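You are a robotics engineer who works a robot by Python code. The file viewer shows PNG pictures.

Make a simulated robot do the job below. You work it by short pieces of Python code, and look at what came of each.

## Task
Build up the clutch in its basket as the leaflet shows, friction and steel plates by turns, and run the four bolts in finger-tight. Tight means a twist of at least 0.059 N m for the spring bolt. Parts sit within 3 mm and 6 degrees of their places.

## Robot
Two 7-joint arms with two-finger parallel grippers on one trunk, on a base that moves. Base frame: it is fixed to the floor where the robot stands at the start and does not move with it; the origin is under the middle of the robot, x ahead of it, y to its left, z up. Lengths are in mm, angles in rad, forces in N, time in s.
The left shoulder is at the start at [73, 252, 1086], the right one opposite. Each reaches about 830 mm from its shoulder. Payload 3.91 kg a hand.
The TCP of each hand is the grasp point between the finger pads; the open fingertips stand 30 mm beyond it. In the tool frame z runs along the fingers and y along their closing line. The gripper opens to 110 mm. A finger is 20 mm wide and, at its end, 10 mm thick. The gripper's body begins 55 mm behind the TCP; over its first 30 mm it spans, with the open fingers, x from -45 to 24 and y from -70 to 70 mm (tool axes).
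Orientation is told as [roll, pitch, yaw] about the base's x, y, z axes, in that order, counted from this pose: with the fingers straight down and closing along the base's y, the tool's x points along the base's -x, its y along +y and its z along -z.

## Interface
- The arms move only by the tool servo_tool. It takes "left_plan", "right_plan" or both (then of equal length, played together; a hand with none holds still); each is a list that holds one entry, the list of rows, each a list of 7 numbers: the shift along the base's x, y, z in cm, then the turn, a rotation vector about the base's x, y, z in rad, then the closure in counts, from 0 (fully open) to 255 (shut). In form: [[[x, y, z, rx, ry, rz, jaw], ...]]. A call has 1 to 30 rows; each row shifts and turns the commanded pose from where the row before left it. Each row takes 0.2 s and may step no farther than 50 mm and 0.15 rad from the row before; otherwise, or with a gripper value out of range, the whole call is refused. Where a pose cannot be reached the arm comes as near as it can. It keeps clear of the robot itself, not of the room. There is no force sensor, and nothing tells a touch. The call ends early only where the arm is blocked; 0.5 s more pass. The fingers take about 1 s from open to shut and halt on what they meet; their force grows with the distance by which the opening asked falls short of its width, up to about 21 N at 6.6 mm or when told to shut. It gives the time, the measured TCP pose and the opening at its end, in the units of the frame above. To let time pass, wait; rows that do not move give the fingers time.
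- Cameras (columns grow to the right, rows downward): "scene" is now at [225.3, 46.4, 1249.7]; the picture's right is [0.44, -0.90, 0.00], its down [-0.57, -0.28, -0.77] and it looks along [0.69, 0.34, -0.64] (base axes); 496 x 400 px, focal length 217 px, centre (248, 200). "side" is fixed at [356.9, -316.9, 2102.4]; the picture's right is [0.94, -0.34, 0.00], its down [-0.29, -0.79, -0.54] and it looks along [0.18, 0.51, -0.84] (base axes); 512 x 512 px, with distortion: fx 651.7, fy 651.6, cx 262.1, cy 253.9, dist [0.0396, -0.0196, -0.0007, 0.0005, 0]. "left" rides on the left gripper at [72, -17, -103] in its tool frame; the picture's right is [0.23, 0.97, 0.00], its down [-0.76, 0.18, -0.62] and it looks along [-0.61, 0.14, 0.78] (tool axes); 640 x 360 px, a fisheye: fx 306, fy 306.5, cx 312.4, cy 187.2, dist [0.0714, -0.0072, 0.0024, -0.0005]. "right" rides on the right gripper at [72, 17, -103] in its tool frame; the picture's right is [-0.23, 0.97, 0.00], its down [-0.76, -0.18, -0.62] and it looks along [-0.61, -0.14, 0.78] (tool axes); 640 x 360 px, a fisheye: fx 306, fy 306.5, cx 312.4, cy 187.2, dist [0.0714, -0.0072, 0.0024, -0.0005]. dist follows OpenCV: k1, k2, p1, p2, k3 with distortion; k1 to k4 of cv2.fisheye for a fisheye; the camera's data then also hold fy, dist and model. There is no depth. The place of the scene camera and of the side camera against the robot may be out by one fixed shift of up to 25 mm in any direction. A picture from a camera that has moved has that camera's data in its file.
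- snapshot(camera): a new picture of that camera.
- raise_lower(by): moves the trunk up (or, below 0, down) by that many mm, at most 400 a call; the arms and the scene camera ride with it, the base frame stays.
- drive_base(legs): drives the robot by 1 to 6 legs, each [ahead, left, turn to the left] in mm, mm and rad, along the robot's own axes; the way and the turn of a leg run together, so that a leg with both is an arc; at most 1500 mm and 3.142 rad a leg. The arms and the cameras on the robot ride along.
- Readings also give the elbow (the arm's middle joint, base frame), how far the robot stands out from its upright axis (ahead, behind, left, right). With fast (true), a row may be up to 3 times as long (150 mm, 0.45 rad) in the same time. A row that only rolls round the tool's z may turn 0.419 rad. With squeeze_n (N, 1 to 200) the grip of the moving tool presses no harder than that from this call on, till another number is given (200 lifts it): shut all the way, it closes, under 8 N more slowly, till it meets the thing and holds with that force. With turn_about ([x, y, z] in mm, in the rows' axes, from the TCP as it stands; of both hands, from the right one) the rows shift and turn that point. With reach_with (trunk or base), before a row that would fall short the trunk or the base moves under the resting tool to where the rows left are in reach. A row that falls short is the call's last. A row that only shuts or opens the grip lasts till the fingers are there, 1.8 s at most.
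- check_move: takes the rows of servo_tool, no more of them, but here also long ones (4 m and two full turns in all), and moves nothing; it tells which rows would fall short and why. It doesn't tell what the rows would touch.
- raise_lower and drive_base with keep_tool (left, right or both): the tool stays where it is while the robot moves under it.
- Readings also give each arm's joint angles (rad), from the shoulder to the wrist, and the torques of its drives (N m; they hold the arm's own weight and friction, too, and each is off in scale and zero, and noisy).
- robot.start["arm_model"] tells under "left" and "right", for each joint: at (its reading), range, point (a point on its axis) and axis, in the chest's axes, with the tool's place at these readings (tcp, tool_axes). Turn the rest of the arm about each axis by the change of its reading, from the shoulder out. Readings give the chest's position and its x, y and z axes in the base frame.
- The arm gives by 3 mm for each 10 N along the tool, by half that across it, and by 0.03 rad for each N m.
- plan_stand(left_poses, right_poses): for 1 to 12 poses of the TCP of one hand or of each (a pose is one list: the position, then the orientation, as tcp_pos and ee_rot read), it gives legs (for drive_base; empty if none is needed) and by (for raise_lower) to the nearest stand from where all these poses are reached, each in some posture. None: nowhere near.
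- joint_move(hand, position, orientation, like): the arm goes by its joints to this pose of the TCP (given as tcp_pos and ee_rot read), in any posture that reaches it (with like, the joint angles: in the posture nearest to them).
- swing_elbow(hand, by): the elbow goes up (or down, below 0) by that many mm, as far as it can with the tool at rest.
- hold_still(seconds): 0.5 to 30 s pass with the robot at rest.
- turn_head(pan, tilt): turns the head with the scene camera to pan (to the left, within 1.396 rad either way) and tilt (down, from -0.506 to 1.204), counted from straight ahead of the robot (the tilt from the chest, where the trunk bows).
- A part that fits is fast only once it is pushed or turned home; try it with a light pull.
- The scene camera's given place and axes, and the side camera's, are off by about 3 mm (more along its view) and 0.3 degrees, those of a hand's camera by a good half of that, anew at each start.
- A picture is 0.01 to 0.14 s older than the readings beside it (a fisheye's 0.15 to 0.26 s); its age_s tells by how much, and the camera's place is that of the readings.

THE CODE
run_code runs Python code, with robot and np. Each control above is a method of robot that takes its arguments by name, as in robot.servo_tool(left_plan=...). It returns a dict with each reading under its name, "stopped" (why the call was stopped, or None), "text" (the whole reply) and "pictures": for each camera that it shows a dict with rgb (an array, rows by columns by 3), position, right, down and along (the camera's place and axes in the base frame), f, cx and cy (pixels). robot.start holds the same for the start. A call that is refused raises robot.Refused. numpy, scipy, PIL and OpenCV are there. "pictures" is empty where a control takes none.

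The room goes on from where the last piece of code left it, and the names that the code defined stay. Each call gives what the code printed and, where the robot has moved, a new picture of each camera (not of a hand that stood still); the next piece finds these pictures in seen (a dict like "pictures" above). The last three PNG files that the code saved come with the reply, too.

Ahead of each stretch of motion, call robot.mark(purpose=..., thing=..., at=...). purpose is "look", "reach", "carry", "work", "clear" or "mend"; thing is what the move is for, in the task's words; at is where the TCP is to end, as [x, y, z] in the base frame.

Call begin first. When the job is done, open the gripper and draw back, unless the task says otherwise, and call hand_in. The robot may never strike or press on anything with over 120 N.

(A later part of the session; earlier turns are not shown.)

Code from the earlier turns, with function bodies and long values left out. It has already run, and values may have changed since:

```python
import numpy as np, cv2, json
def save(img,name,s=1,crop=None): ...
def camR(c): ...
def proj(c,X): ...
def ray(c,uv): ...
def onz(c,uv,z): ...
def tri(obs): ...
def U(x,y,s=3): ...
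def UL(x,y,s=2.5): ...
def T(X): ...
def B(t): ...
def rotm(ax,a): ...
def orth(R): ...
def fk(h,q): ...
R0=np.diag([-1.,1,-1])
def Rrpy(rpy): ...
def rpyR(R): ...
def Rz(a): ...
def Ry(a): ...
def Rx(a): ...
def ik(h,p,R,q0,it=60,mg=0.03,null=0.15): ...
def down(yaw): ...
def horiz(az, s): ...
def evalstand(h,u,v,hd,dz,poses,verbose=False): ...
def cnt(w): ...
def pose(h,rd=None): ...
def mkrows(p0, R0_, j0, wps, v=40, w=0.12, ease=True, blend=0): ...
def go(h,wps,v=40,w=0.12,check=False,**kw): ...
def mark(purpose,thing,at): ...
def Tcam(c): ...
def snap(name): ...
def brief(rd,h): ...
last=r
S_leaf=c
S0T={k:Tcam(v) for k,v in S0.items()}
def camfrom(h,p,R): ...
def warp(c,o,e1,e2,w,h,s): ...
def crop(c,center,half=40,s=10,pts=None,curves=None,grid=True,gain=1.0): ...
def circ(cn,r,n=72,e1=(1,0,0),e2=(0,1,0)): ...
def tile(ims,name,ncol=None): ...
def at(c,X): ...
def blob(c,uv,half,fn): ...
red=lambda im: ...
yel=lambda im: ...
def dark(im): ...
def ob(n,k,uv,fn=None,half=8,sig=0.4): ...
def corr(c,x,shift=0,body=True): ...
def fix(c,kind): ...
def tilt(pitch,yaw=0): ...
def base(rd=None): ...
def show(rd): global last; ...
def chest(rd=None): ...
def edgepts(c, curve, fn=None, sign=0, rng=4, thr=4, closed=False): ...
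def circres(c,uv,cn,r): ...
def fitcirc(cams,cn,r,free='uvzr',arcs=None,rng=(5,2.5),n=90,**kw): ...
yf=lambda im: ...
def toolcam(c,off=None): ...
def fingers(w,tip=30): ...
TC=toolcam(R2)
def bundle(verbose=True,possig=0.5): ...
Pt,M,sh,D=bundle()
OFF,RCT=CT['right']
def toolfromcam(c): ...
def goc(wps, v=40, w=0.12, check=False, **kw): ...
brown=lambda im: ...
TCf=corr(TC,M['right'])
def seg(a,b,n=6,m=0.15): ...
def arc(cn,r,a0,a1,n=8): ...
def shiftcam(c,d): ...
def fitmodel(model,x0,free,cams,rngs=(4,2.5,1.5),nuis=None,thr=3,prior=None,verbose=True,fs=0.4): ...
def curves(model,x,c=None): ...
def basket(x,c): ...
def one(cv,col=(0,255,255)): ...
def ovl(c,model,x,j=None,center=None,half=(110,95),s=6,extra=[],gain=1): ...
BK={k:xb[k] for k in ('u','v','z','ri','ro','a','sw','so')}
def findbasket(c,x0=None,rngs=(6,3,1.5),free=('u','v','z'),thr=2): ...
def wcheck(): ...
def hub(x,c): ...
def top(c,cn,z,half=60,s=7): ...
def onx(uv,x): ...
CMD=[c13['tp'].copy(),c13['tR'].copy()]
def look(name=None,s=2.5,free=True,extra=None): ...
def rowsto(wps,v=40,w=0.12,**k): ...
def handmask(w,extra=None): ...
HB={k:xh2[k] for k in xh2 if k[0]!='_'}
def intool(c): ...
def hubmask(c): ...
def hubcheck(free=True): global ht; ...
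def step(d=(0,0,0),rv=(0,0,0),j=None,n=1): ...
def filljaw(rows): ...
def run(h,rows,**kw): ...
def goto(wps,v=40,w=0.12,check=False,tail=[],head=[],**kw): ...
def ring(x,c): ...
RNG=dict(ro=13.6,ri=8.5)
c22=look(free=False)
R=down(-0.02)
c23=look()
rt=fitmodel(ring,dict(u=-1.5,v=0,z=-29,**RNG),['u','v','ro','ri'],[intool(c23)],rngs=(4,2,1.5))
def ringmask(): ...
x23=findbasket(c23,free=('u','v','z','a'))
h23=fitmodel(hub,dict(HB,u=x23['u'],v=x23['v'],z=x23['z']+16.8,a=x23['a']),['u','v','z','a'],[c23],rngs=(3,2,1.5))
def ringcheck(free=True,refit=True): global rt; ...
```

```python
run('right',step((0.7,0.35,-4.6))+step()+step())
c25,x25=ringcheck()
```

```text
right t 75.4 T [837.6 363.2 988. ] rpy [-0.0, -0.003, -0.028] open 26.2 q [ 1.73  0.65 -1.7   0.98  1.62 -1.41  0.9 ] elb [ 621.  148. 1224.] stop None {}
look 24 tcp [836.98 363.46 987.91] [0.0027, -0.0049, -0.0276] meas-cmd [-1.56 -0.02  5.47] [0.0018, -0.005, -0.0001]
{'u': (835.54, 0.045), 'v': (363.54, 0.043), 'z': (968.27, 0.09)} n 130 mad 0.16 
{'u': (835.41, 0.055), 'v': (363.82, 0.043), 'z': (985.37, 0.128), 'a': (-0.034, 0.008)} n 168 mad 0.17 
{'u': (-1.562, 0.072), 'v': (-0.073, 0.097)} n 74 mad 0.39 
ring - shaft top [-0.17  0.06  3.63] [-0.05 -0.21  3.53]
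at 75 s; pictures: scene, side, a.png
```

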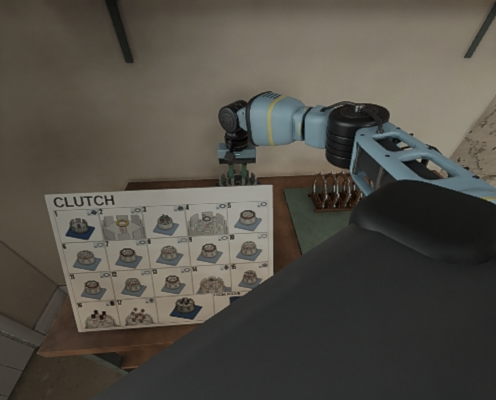

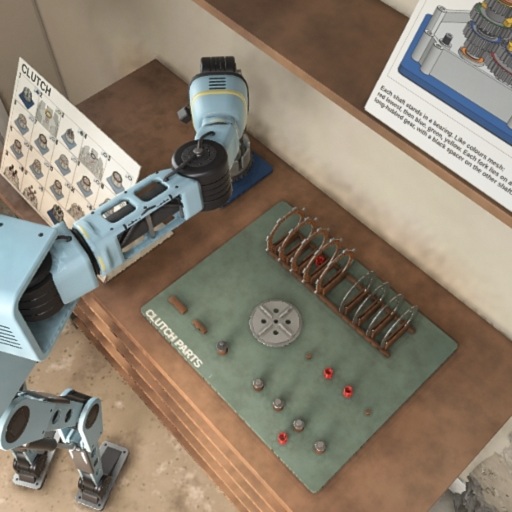

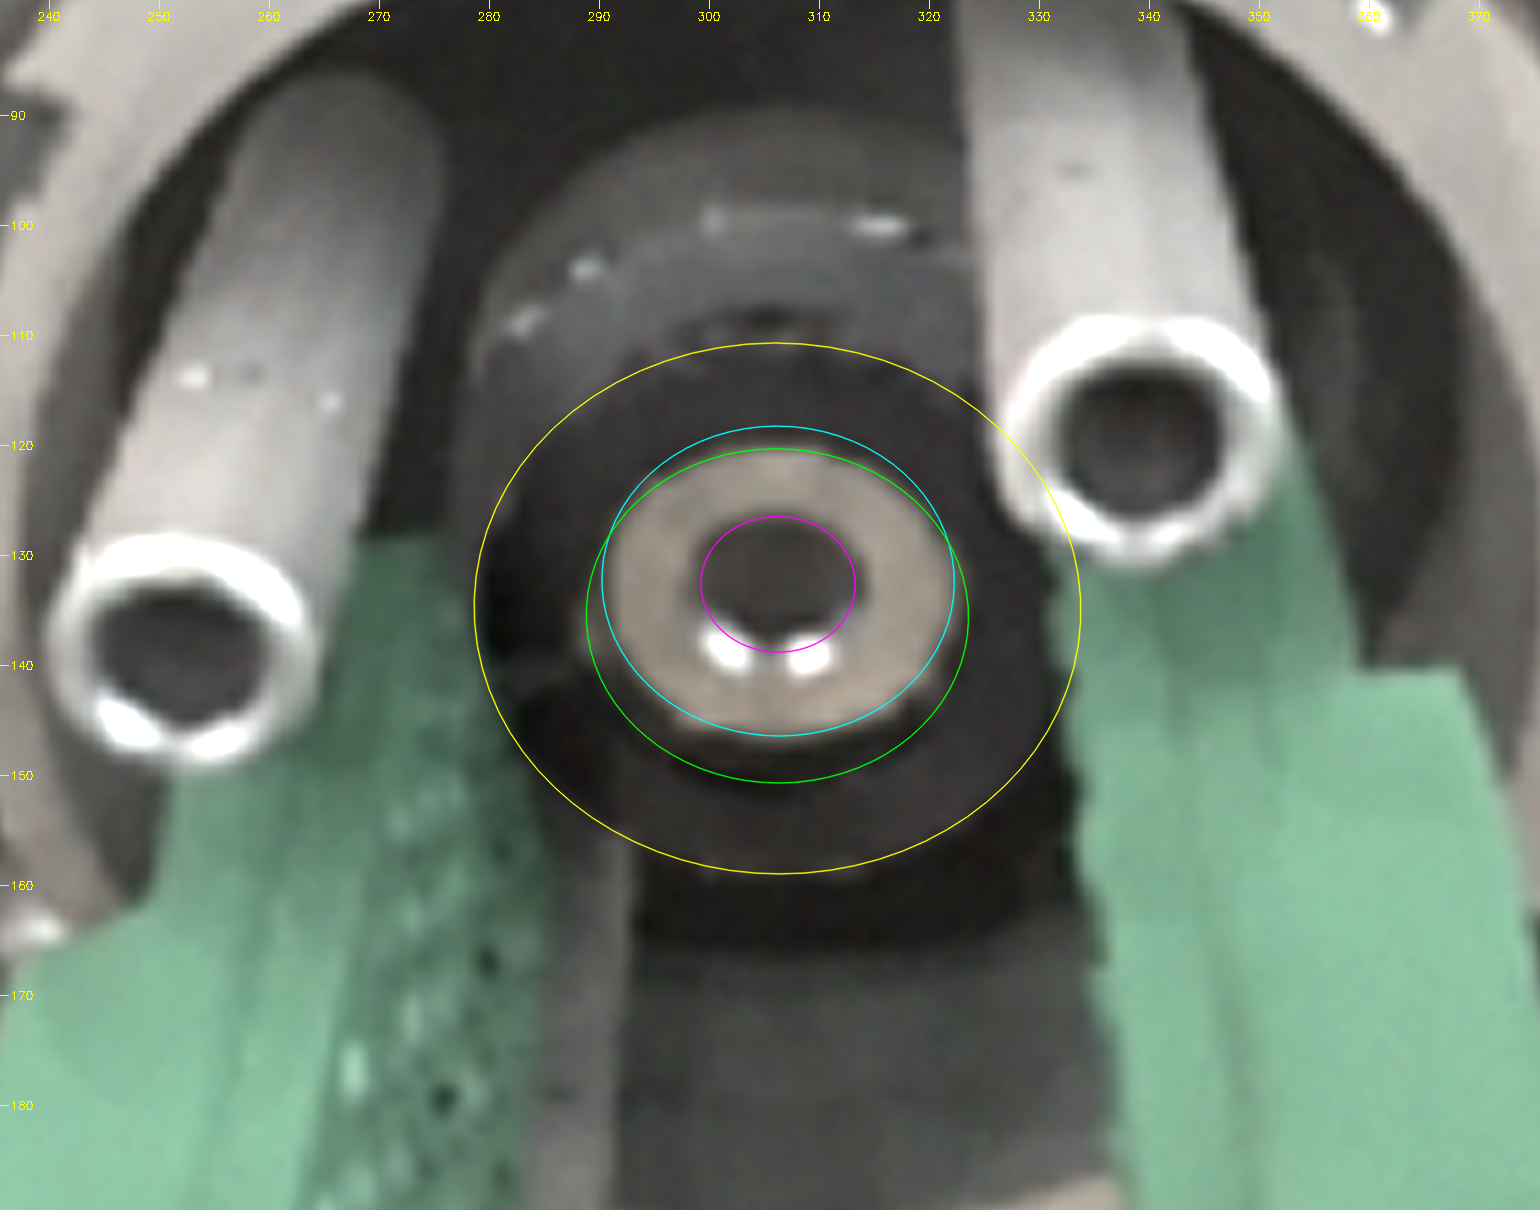

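```python
mark('work','retaining ring',(837,363,978))
run('right',step((0.1,0.05,-9.5),n=4)+step()+step())
c26,x26=ringcheck(False); print(last['right_joint torques'])
```

```text
right t 76.7 T [837.8 362.4 987.1] rpy [0.007, -0.007, -0.029] open 26.2 q [ 1.72  0.65 -1.7   0.98  1.62 -1.41  0.89] elb [ 618.  151. 1221.] stop None {}
look 25 tcp [837.33 362.85 986.48] [0.0057, -0.0079, -0.0268] meas-cmd [-0.92 -0.68 12.18] [0.0044, -0.0071, 0.0008]
{'u': (835.91, 0.046), 'v': (362.82, 0.043), 'z': (967.3, 0.092)} n 127 mad 0.16 
{'u': (835.81, 0.054), 'v': (363.13, 0.042), 'z': (984.29, 0.122), 'a': (-0.03, 0.007)} n 167 mad 0.18 
{'u': (-1.581, 0.071), 'v': (-0.141, 0.123)} n 67 mad 0.39 
ring - shaft top [-0.1   0.25  3.17] [-0.01 -0.05  3.18]
[6.27, -2.13, 0.71, 1.05, 0.31, 0.82, 0.18]
at 77 s; pictures: scene, side, a.png
```

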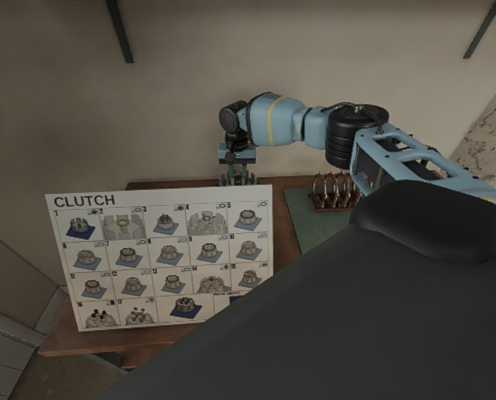

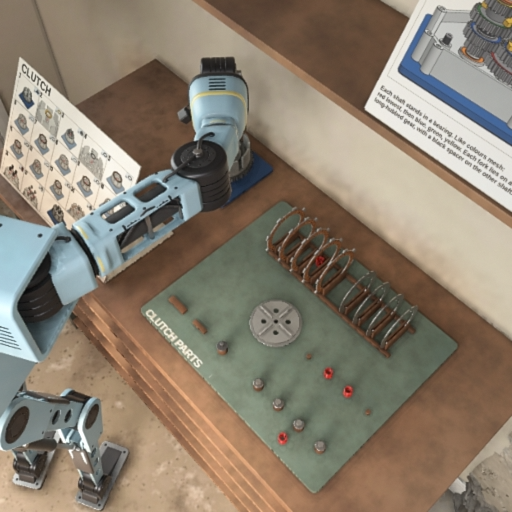

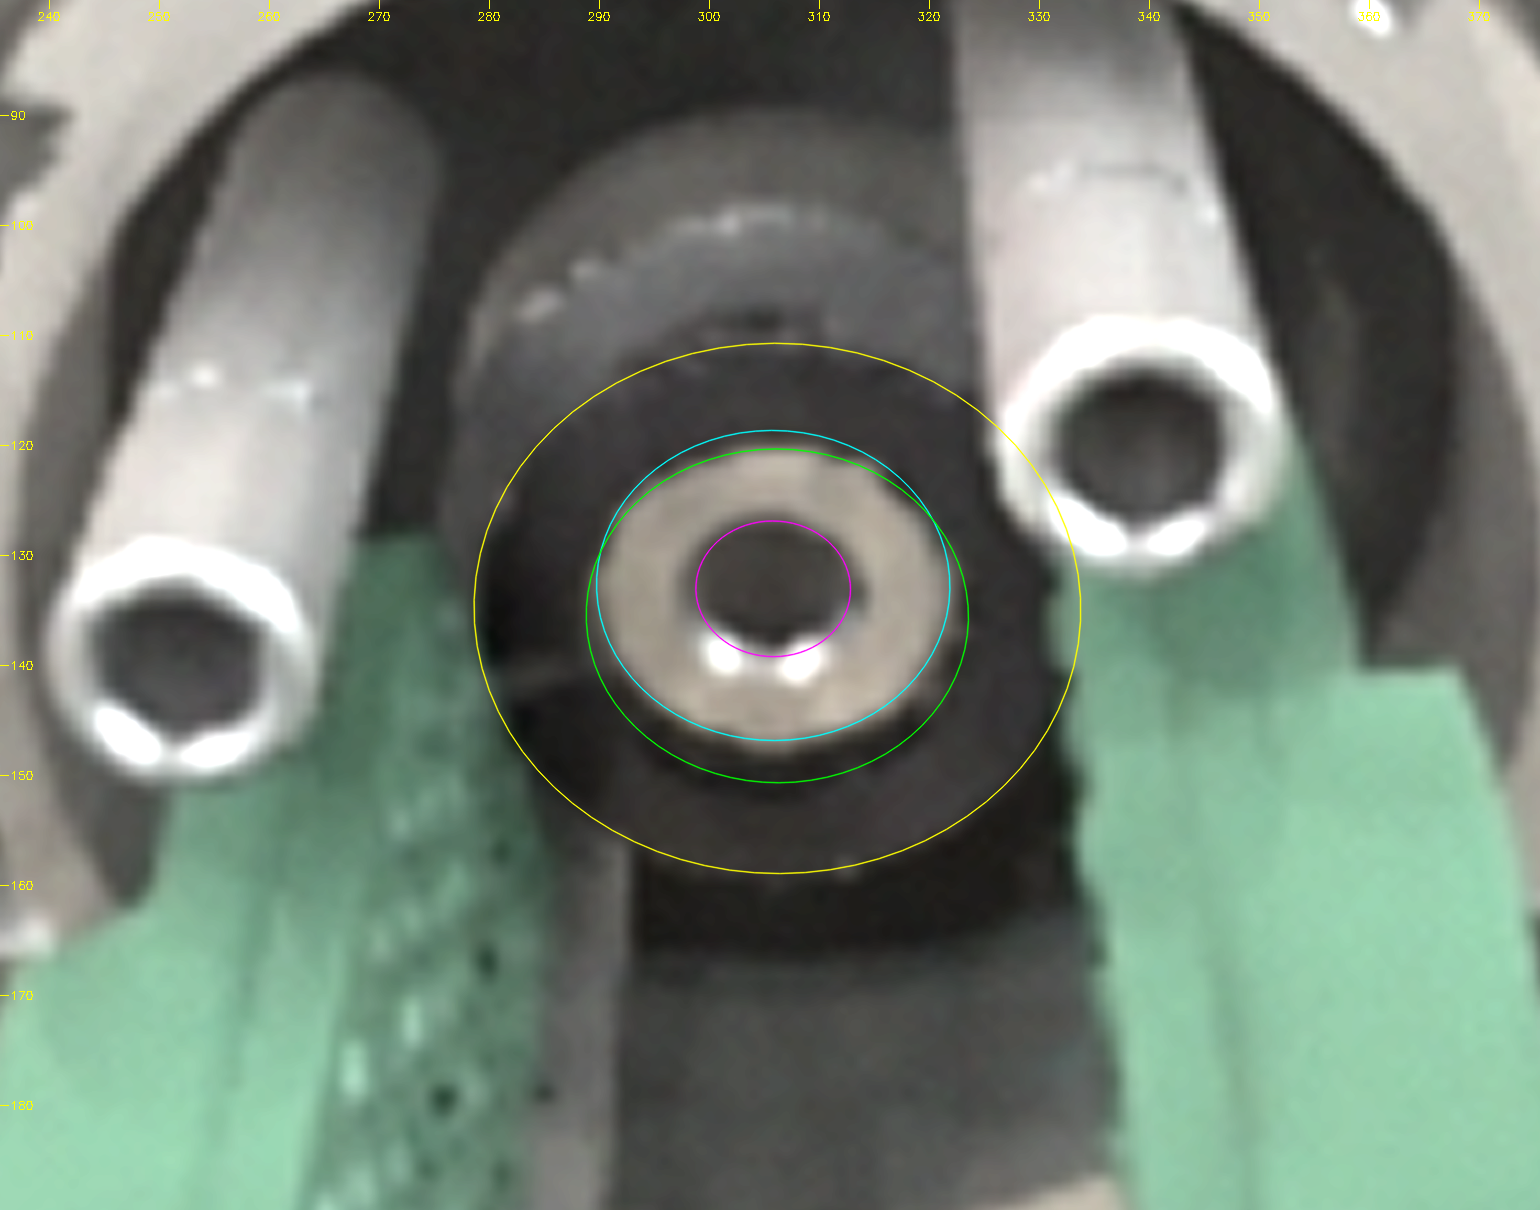

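```python
def fingertri(obs,s):
    o=[]
    for w_,uv in obs:
        c=dict(TCf); c['position']=TCf['position']-[0,s*w_/2,0]; o.append((c,uv))
    return tri(o)
print('step outer corner +y',fingertri([(62,(412.7,132.3)),(109.8,(468.3,122.4)),(26.2,(368,140.8)),(48.7,(396.5,135.6)),(36.4,(381.5,138.2))],1))
print('step inner corner +y',fingertri([(62,(400,132)),(109.8,(454.5,121.7)),(26.2,(359.3,140.6)),(48.7,(385,135.5)),(36.4,(370.8,138))],1))
print('tip corner +y',fingertri([(62,(367.5,108.3)),(109.8,(416,99.8)),(26.1,(330.8,115.5)),(48.7,(354.2,111)),(36.4,(341.3,113.7))],1))
print('step outer corner -y',fingertri([(62,(200,175)),(109.8,(157.5,184)),(26.1,(236.5,166.5)),(48.7,(213,171.5)),(36.4,(225,169.5))],-1))
sc0=fix(S0T['scene'],'scene')
tile([crop(sc0,(268,140),(35,65),8,gain=1.6),crop(fix(S_leaf,'scene'),(385,115),(60,60),8,gain=1.6)],'a.png')
tile([crop(c26,(306,170),(110,75),7,gain=1.5)],'b.png')
```

```text
step outer corner +y (array([ 8.68, 14.48,  1.91]), [array([-0.2,  0.1]), array([0.2, 0.3]), array([ 0.5, -0.2]), array([-0.2, -0.2]), array([-0.4,  0. ])])
step inner corner +y (array([ 5.87, 10.96,  8.46]), [array([0.6, 0.2]), array([-0.1,  1. ]), array([-0.5, -0.5]), array([ 0.1, -0.4]), array([-0.1, -0.2])])
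tip corner +y (array([ 8.27,  0.78, 31.98]), [array([0.1, 0.1]), array([-0. , -0.2]), array([0.1, 0.2]), array([-0.2,  0. ]), array([ 0.1, -0.1])])
step outer corner -y (array([  7.85, -16.14,   4.05]), [array([-0. , -0.3]), array([0. , 0.5]), array([-0.4,  0.1]), array([-0. ,  0.2]), array([ 0.4, -0.5])])
at 77 s; pictures: a.png, b.png
```

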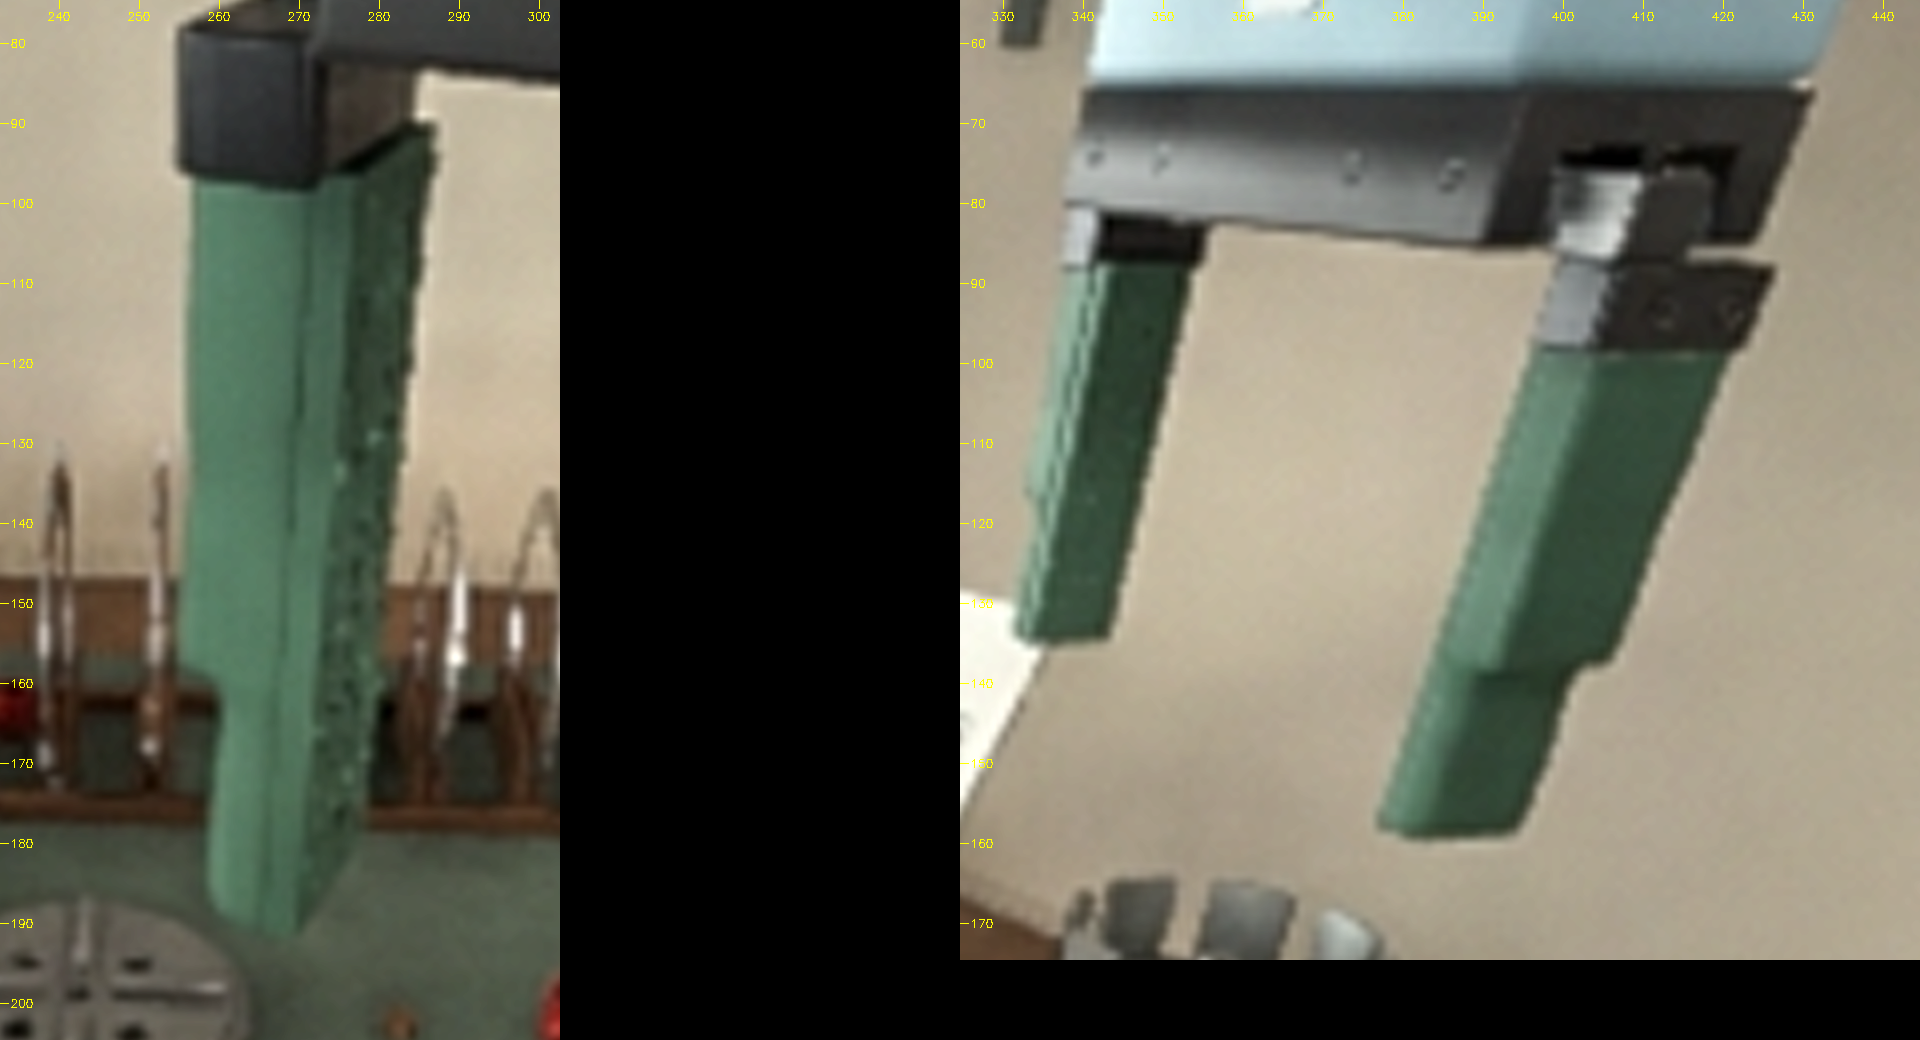

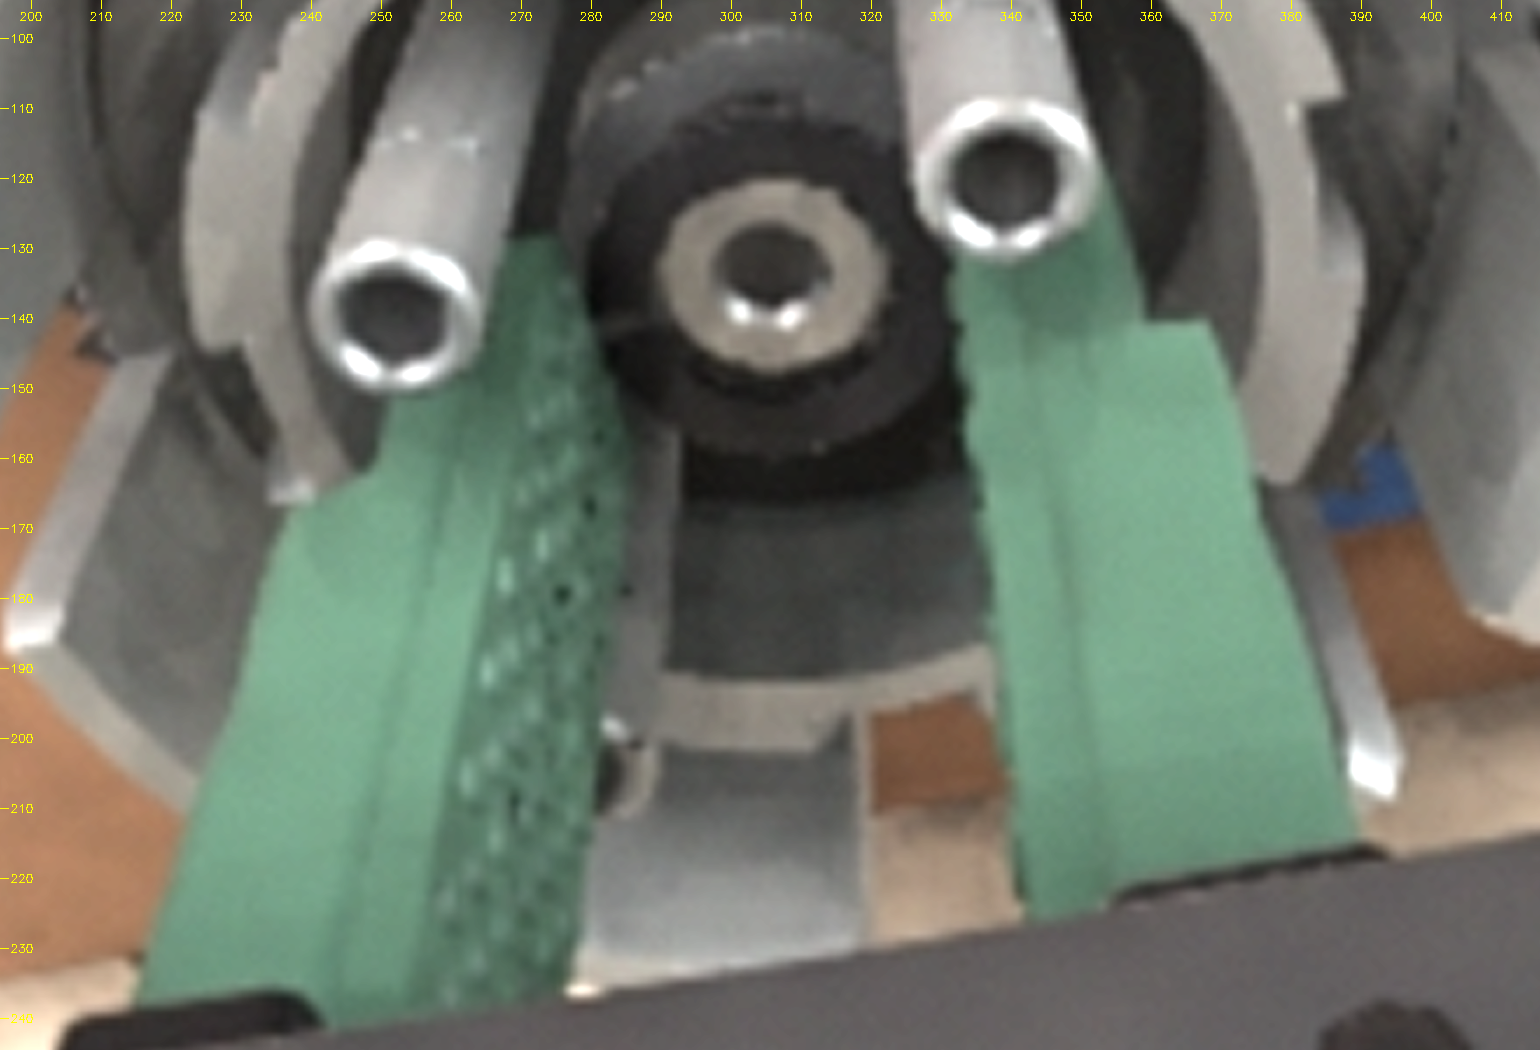

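```python
M['right']=M['right'].copy(); M['right'][:3]+=RCT.T@np.array([0.7,0,-1.3])
TCf=corr(TC,M['right']); print(TCf['position'])
BK['z']+=1.3; BK['u']-=0.7
rt=fitmodel(ring,dict(u=-1.7,v=0,z=-29,**RNG),['u','v','ro','ri'],[intool(c23)],rngs=(2,1.5))
mark('mend','retaining ring',(836,363,988))
run('right',step((0,0,12.5),n=2)+step((-0.9,0,0))+step()+step())
c27,x27=ringcheck(); print(last['right_joint torques'])
```

```text
[  72.74   19.73 -104.07]
Traceback (most recent call last):
  File "code55", line 5, in <module>
    rt=fitmodel(ring,dict(u=-1.7,v=0,z=-29,**RNG),['u','v','ro','ri'],[intool(c23)],rngs=(2,1.5))
  File "code28", line 47, in fitmodel
    s=least_squares(f,np.r_[[x[k] for k in free],d.ravel()[:nn]],x_scale='jac'); f(s.x)
  File "code28", line 42, in f
    r=np.concatenate(r); f.r=r
ValueError: need at least one array to concatenate
at 77 s; pictures: none, as the robot has not moved
```

```python
t=intool(c23); t['mask']=handmask(26.1)
rt=fitmodel(ring,dict(u=-1.7,v=0,z=-29,**RNG),['u','v','ro','ri'],[t],rngs=(2,1.5))
mark('mend','retaining ring',(836,363,988))
run('right',step((0,0,12.5),n=2)+step((-0.9,0,0))+step()+step())
c27,x27=ringcheck(); print(last['right_joint torques'])
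```

```text
{'u': (-1.765, 0.067), 'v': (-0.182, 0.075), 'ro': (13.61, 0.082), 'ri': (8.59, 0.062)} n 82 mad 0.32 
right t 77.8 T [836.9 362.3 986.9] rpy [0.0, -0.004, -0.033] open 26.2 q [ 1.73  0.66 -1.69  1.    1.62 -1.42  0.91] elb [ 615.  149. 1222.] stop None {}
look 26 tcp [836.72 363.26 987.35] [0.0013, -0.0065, -0.0292] meas-cmd [-0.64 -0.26  0.55] [-0.0, -0.0056, -0.0017]
{'u': (835.18, 0.045), 'v': (363.24, 0.042), 'z': (969.05, 0.091)} n 127 mad 0.15 
{'u': (834.59, 0.057), 'v': (363.59, 0.043), 'z': (986.06, 0.128), 'a': (-0.035, 0.009)} n 172 mad 0.18 
{'u': (-1.433, 0.071), 'v': (-0.586, 0.093)} n 75 mad 0.36 
ring - shaft top [-0.04 -0.08  2.3 ] [ 0.55 -0.43  2.28]
[16.99, -1.25, 6.0, 0.05, 0.48, -0.39, -0.01]
at 78 s; pictures: scene, side, a.png
```

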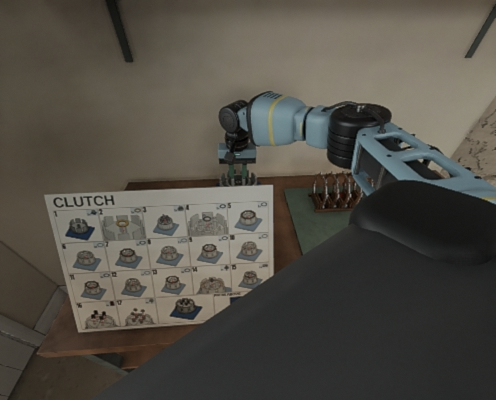

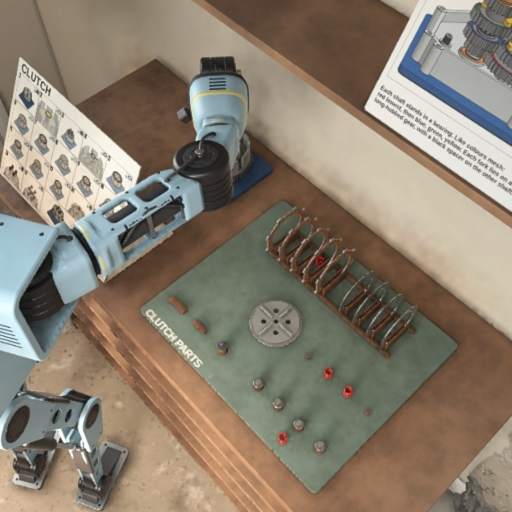

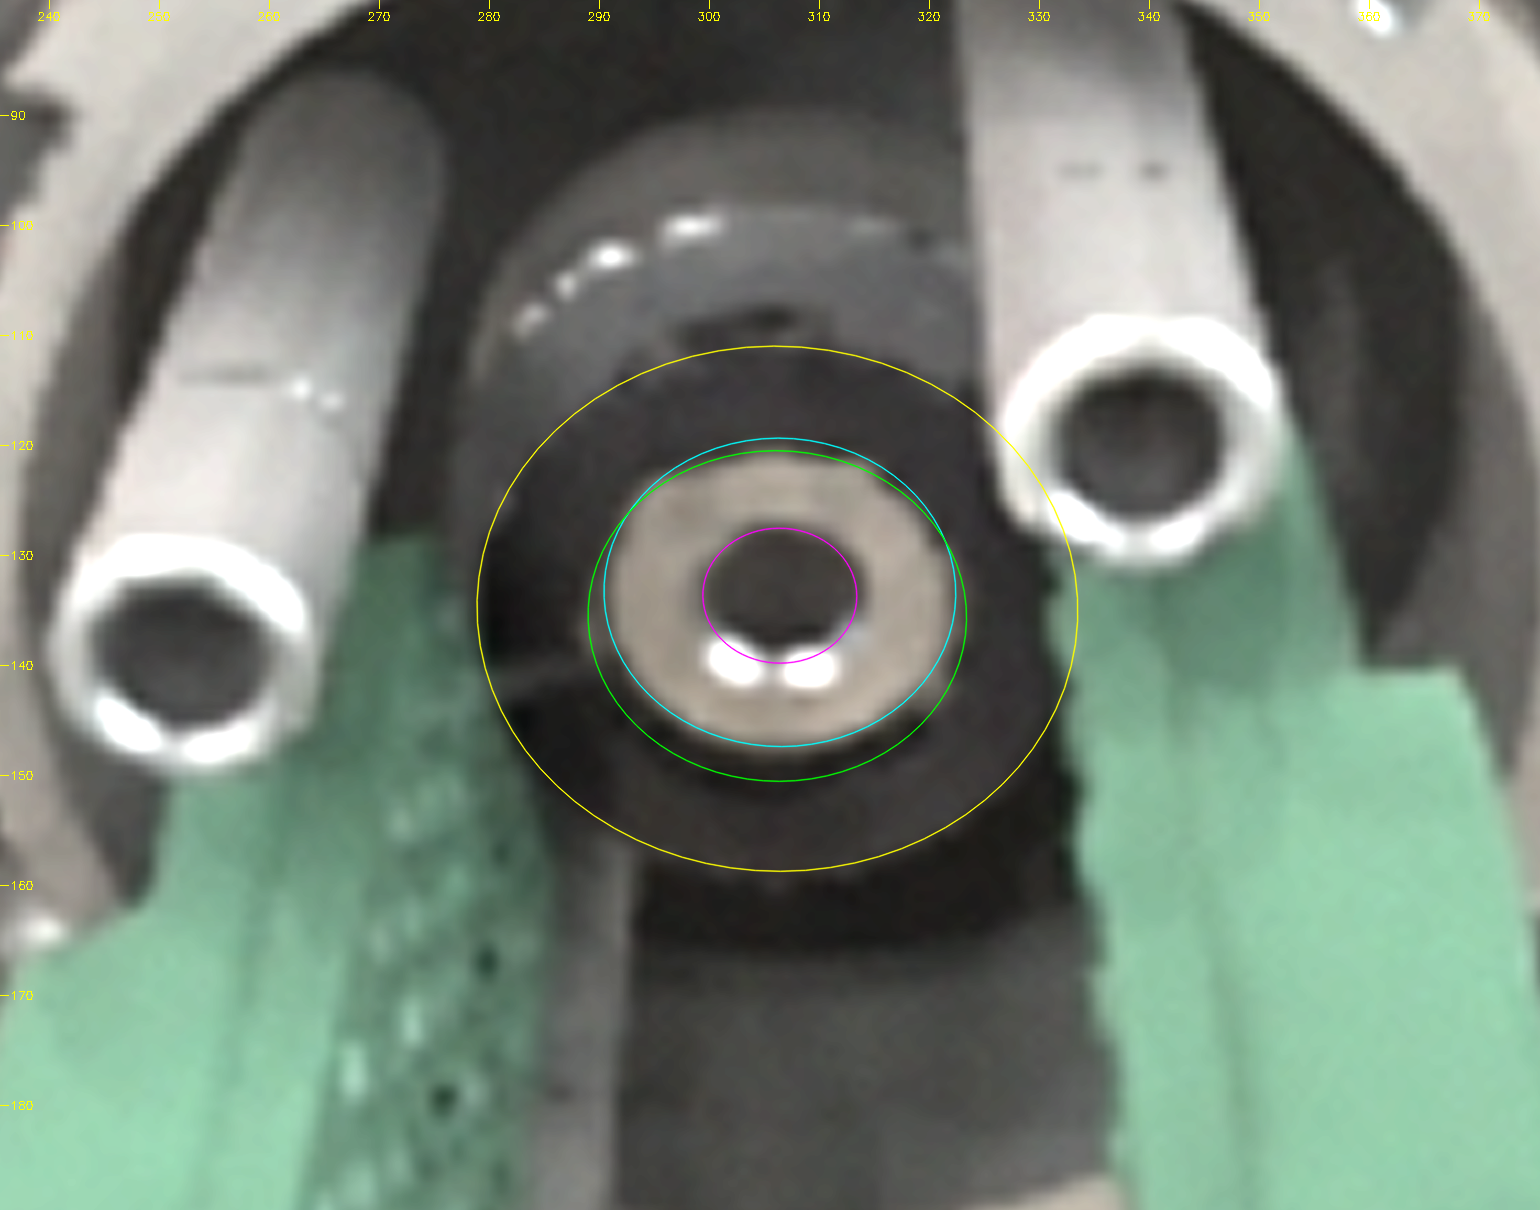

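```python
run('right',step((0,0,4))+step((-1.5,0,0),(0,-0.052,0))+step()+step())
c28,x28=ringcheck(); print(last['right_joint torques'])
```

```text
right t 79.3 T [834.7 363.  989.2] rpy [0.002, -0.049, -0.027] open 26.2 q [ 1.74  0.69 -1.7   1.08  1.57 -1.39  0.96] elb [ 619.  139. 1227.] stop None {}
look 27 tcp [833.13 363.1  988.51] [0.0018, -0.0488, -0.0284] meas-cmd [-2.56 -0.36 -2.43] [-0.0007, 0.0053, -0.0005]
{'u': (834.12, 0.049), 'v': (362.55, 0.042), 'z': (968.07, 0.091)} n 130 mad 0.14 
{'u': (833.37, 0.065), 'v': (362.87, 0.045), 'z': (985.25, 0.136), 'a': (-0.036, 0.012)} n 150 mad 0.18 
{'u': (-1.15, 0.082), 'v': (-0.7, 0.1)} n 70 mad 0.5 
ring - shaft top [-1.34  0.43  4.39] [-0.59  0.11  4.21]
[19.44, 0.61, 7.21, -0.69, 0.09, -0.01, 0.05]
at 79 s; pictures: scene, right, side, a.png
```

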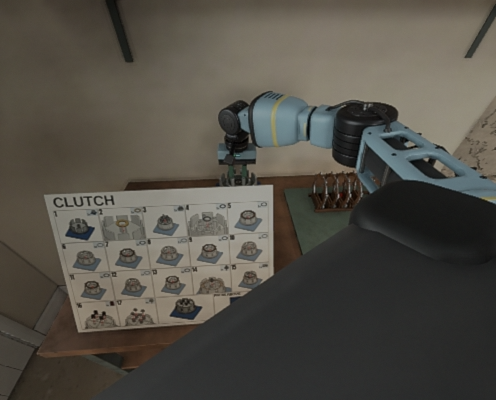

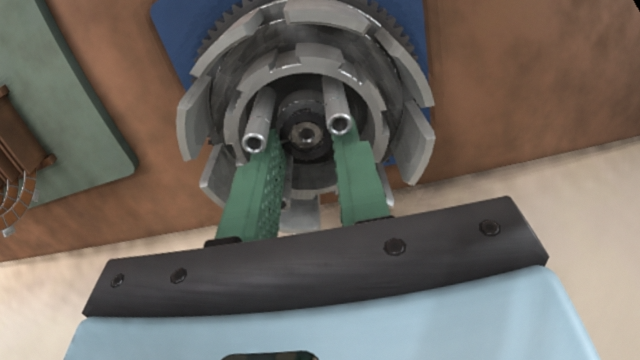

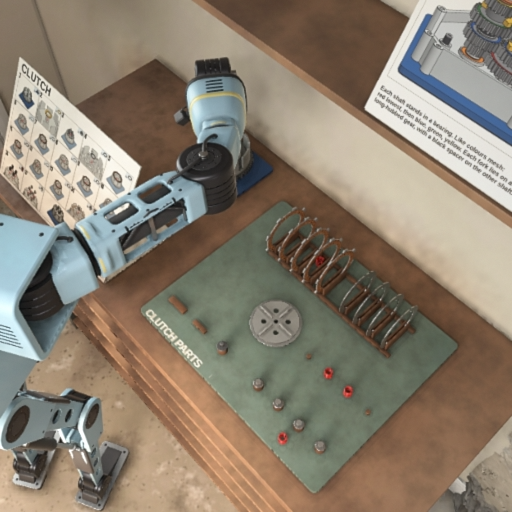

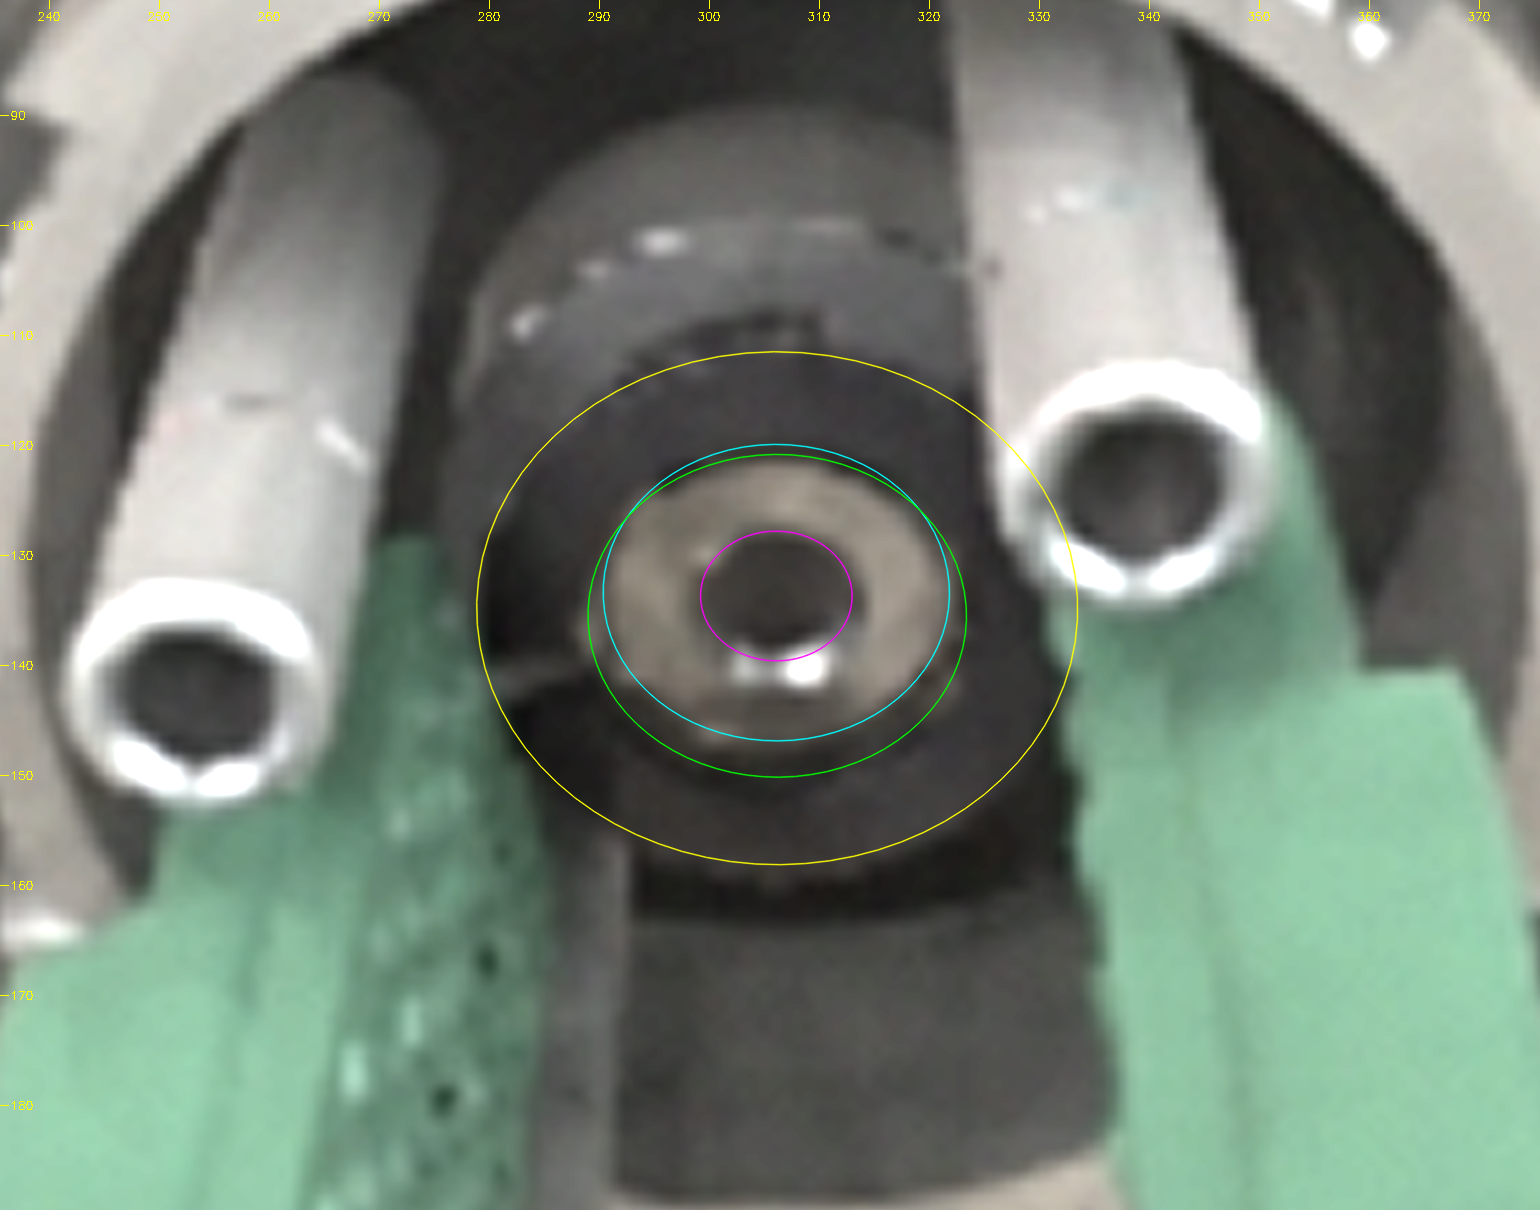

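```python
mark('work','retaining ring',(835,363,980))
run('right',step((1.0,-0.2,-1))+step()+step((0,0,-5),n=3)+step())
c29,x29=ringcheck(False); print(last['right_joint torques'])
```

```text
right t 80.8 T [834.9 363.  982. ] rpy [0.002, -0.047, -0.027] open 26.2 q [ 1.72  0.68 -1.7   1.06  1.57 -1.38  0.95] elb [ 617.  142. 1221.] stop None {}
look 28 tcp [835.15 363.77 981.34] [0.0029, -0.0493, -0.0273] meas-cmd [-0.9  0.6 -3. ] [0.0006, 0.0037, 0.0008]
{'u': (835.09, 0.046), 'v': (363.3, 0.04), 'z': (967.42, 0.082)} n 119 mad 0.09 
{'u': (834.42, 0.063), 'v': (363.65, 0.044), 'z': (984.64, 0.131), 'a': (-0.037, 0.011)} n 145 mad 0.15 
{'u': (-1.337, 0.08), 'v': (-0.012, 0.1)} n 60 mad 0.39 
ring - shaft top [-0.27  0.38 -2.14] [ 0.4   0.03 -2.35]
[18.44, -0.4, 6.77, -0.92, 0.12, -0.05, 0.0]
at 81 s; pictures: scene, right, side, a.png
```

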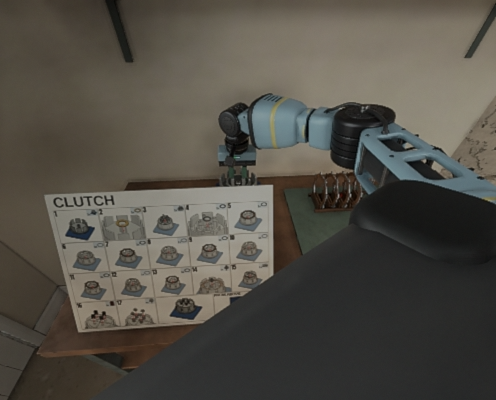

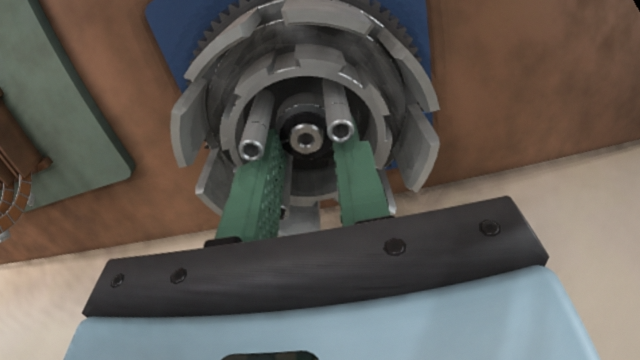

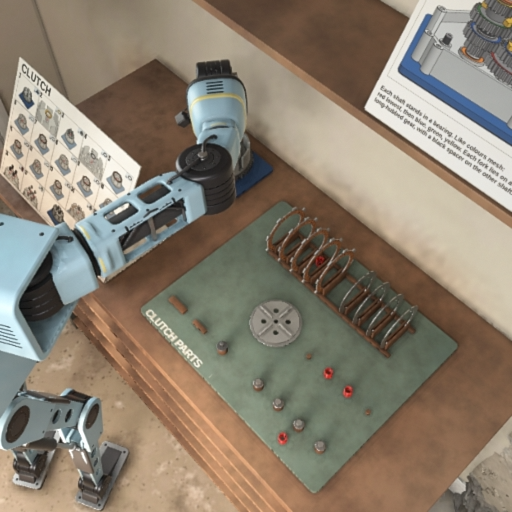

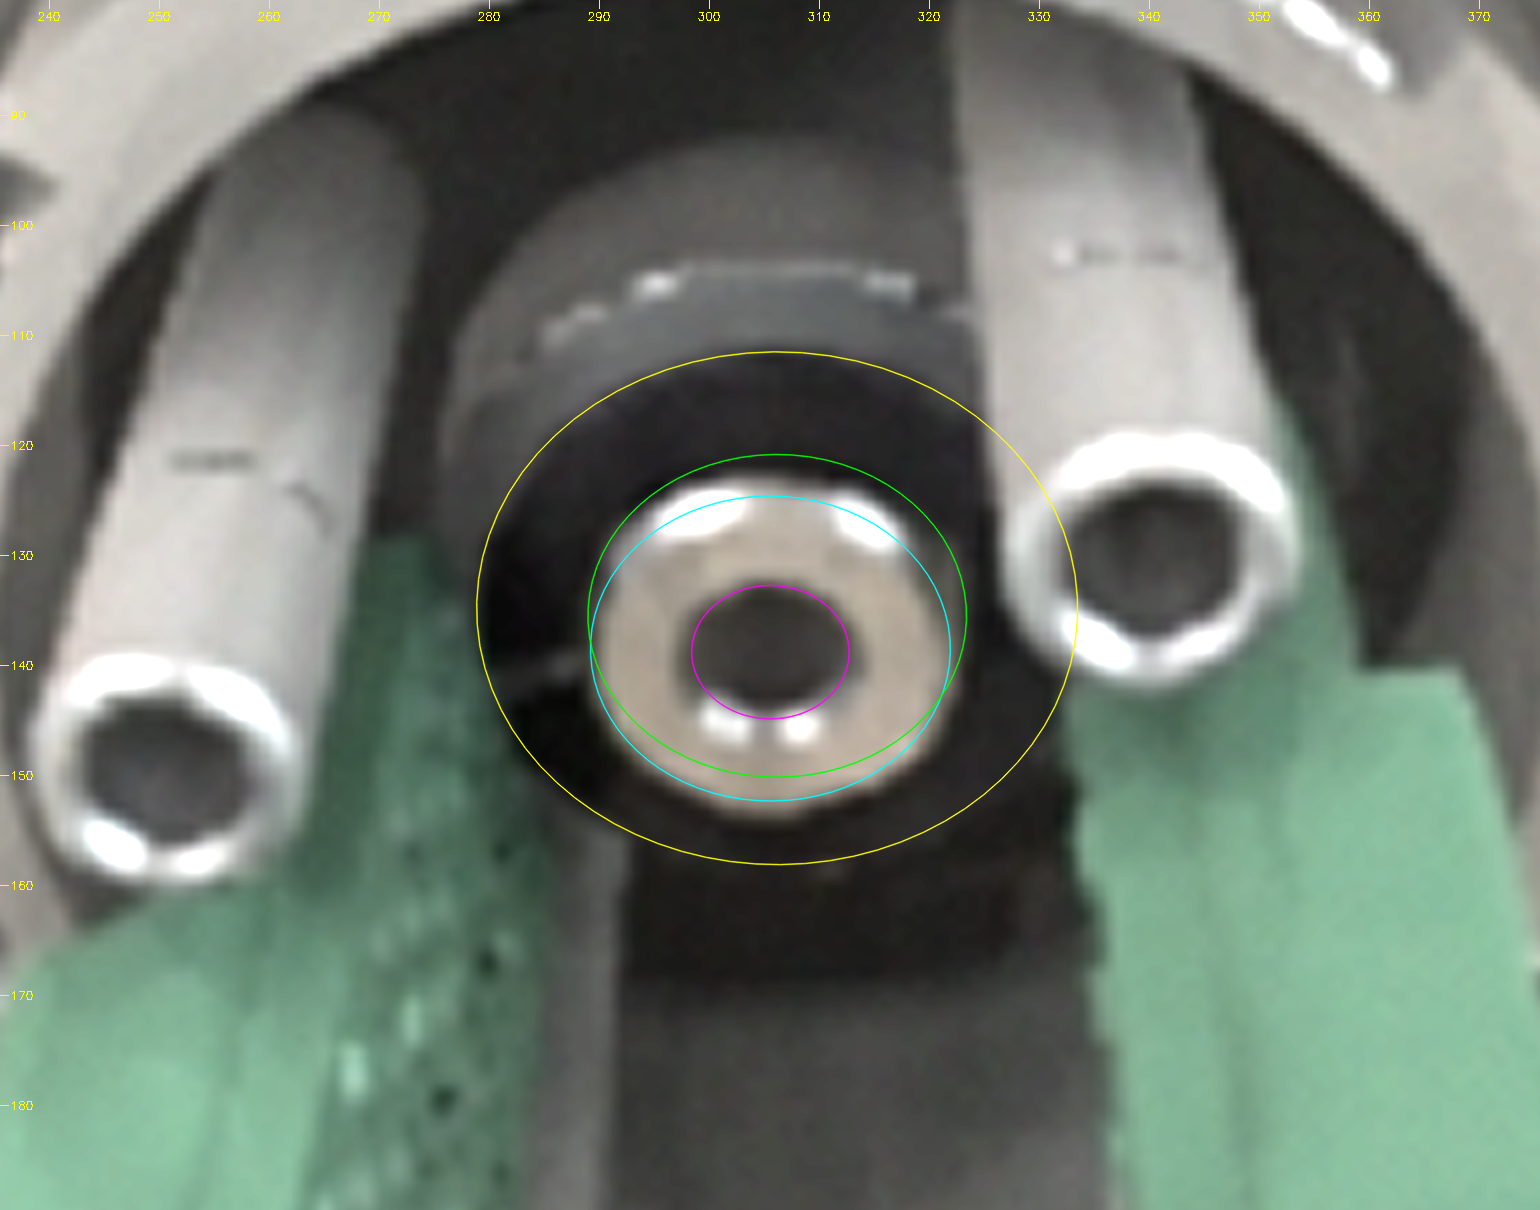

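```python
run('right',step((0.8,-0.1,-5),(0,0.028,0),n=3)+step()+step())
c30,x30=ringcheck(False); print(last['right_joint torques'])
```

```text
right t 81.9 T [835.2 363.  981.8] rpy [0.002, -0.018, -0.031] open 26.2 q [ 1.71  0.66 -1.69  1.01  1.6  -1.4   0.92] elb [ 620.  149. 1220.] stop None {}
look 29 tcp [835.67 364.14 980.53] [0.0016, -0.0199, -0.0314] meas-cmd [-1.18  1.06  1.2 ] [0.0001, 0.0051, -0.0034]
{'u': (835.01, 0.044), 'v': (363.93, 0.041), 'z': (968.08, 0.085)} n 125 mad 0.14 
{'u': (834.44, 0.058), 'v': (364.3, 0.045), 'z': (985.08, 0.126), 'a': (-0.046, 0.012)} n 150 mad 0.18 
{'u': (-1.453, 0.079), 'v': (-0.2, 0.101)} n 57 mad 0.44 
ring - shaft top [-0.53  0.11 -3.58] [ 0.04 -0.26 -3.58]
[15.17, 0.06, 4.73, -0.38, -0.14, 0.39, 0.07]
at 82 s; pictures: scene, side, a.png
```

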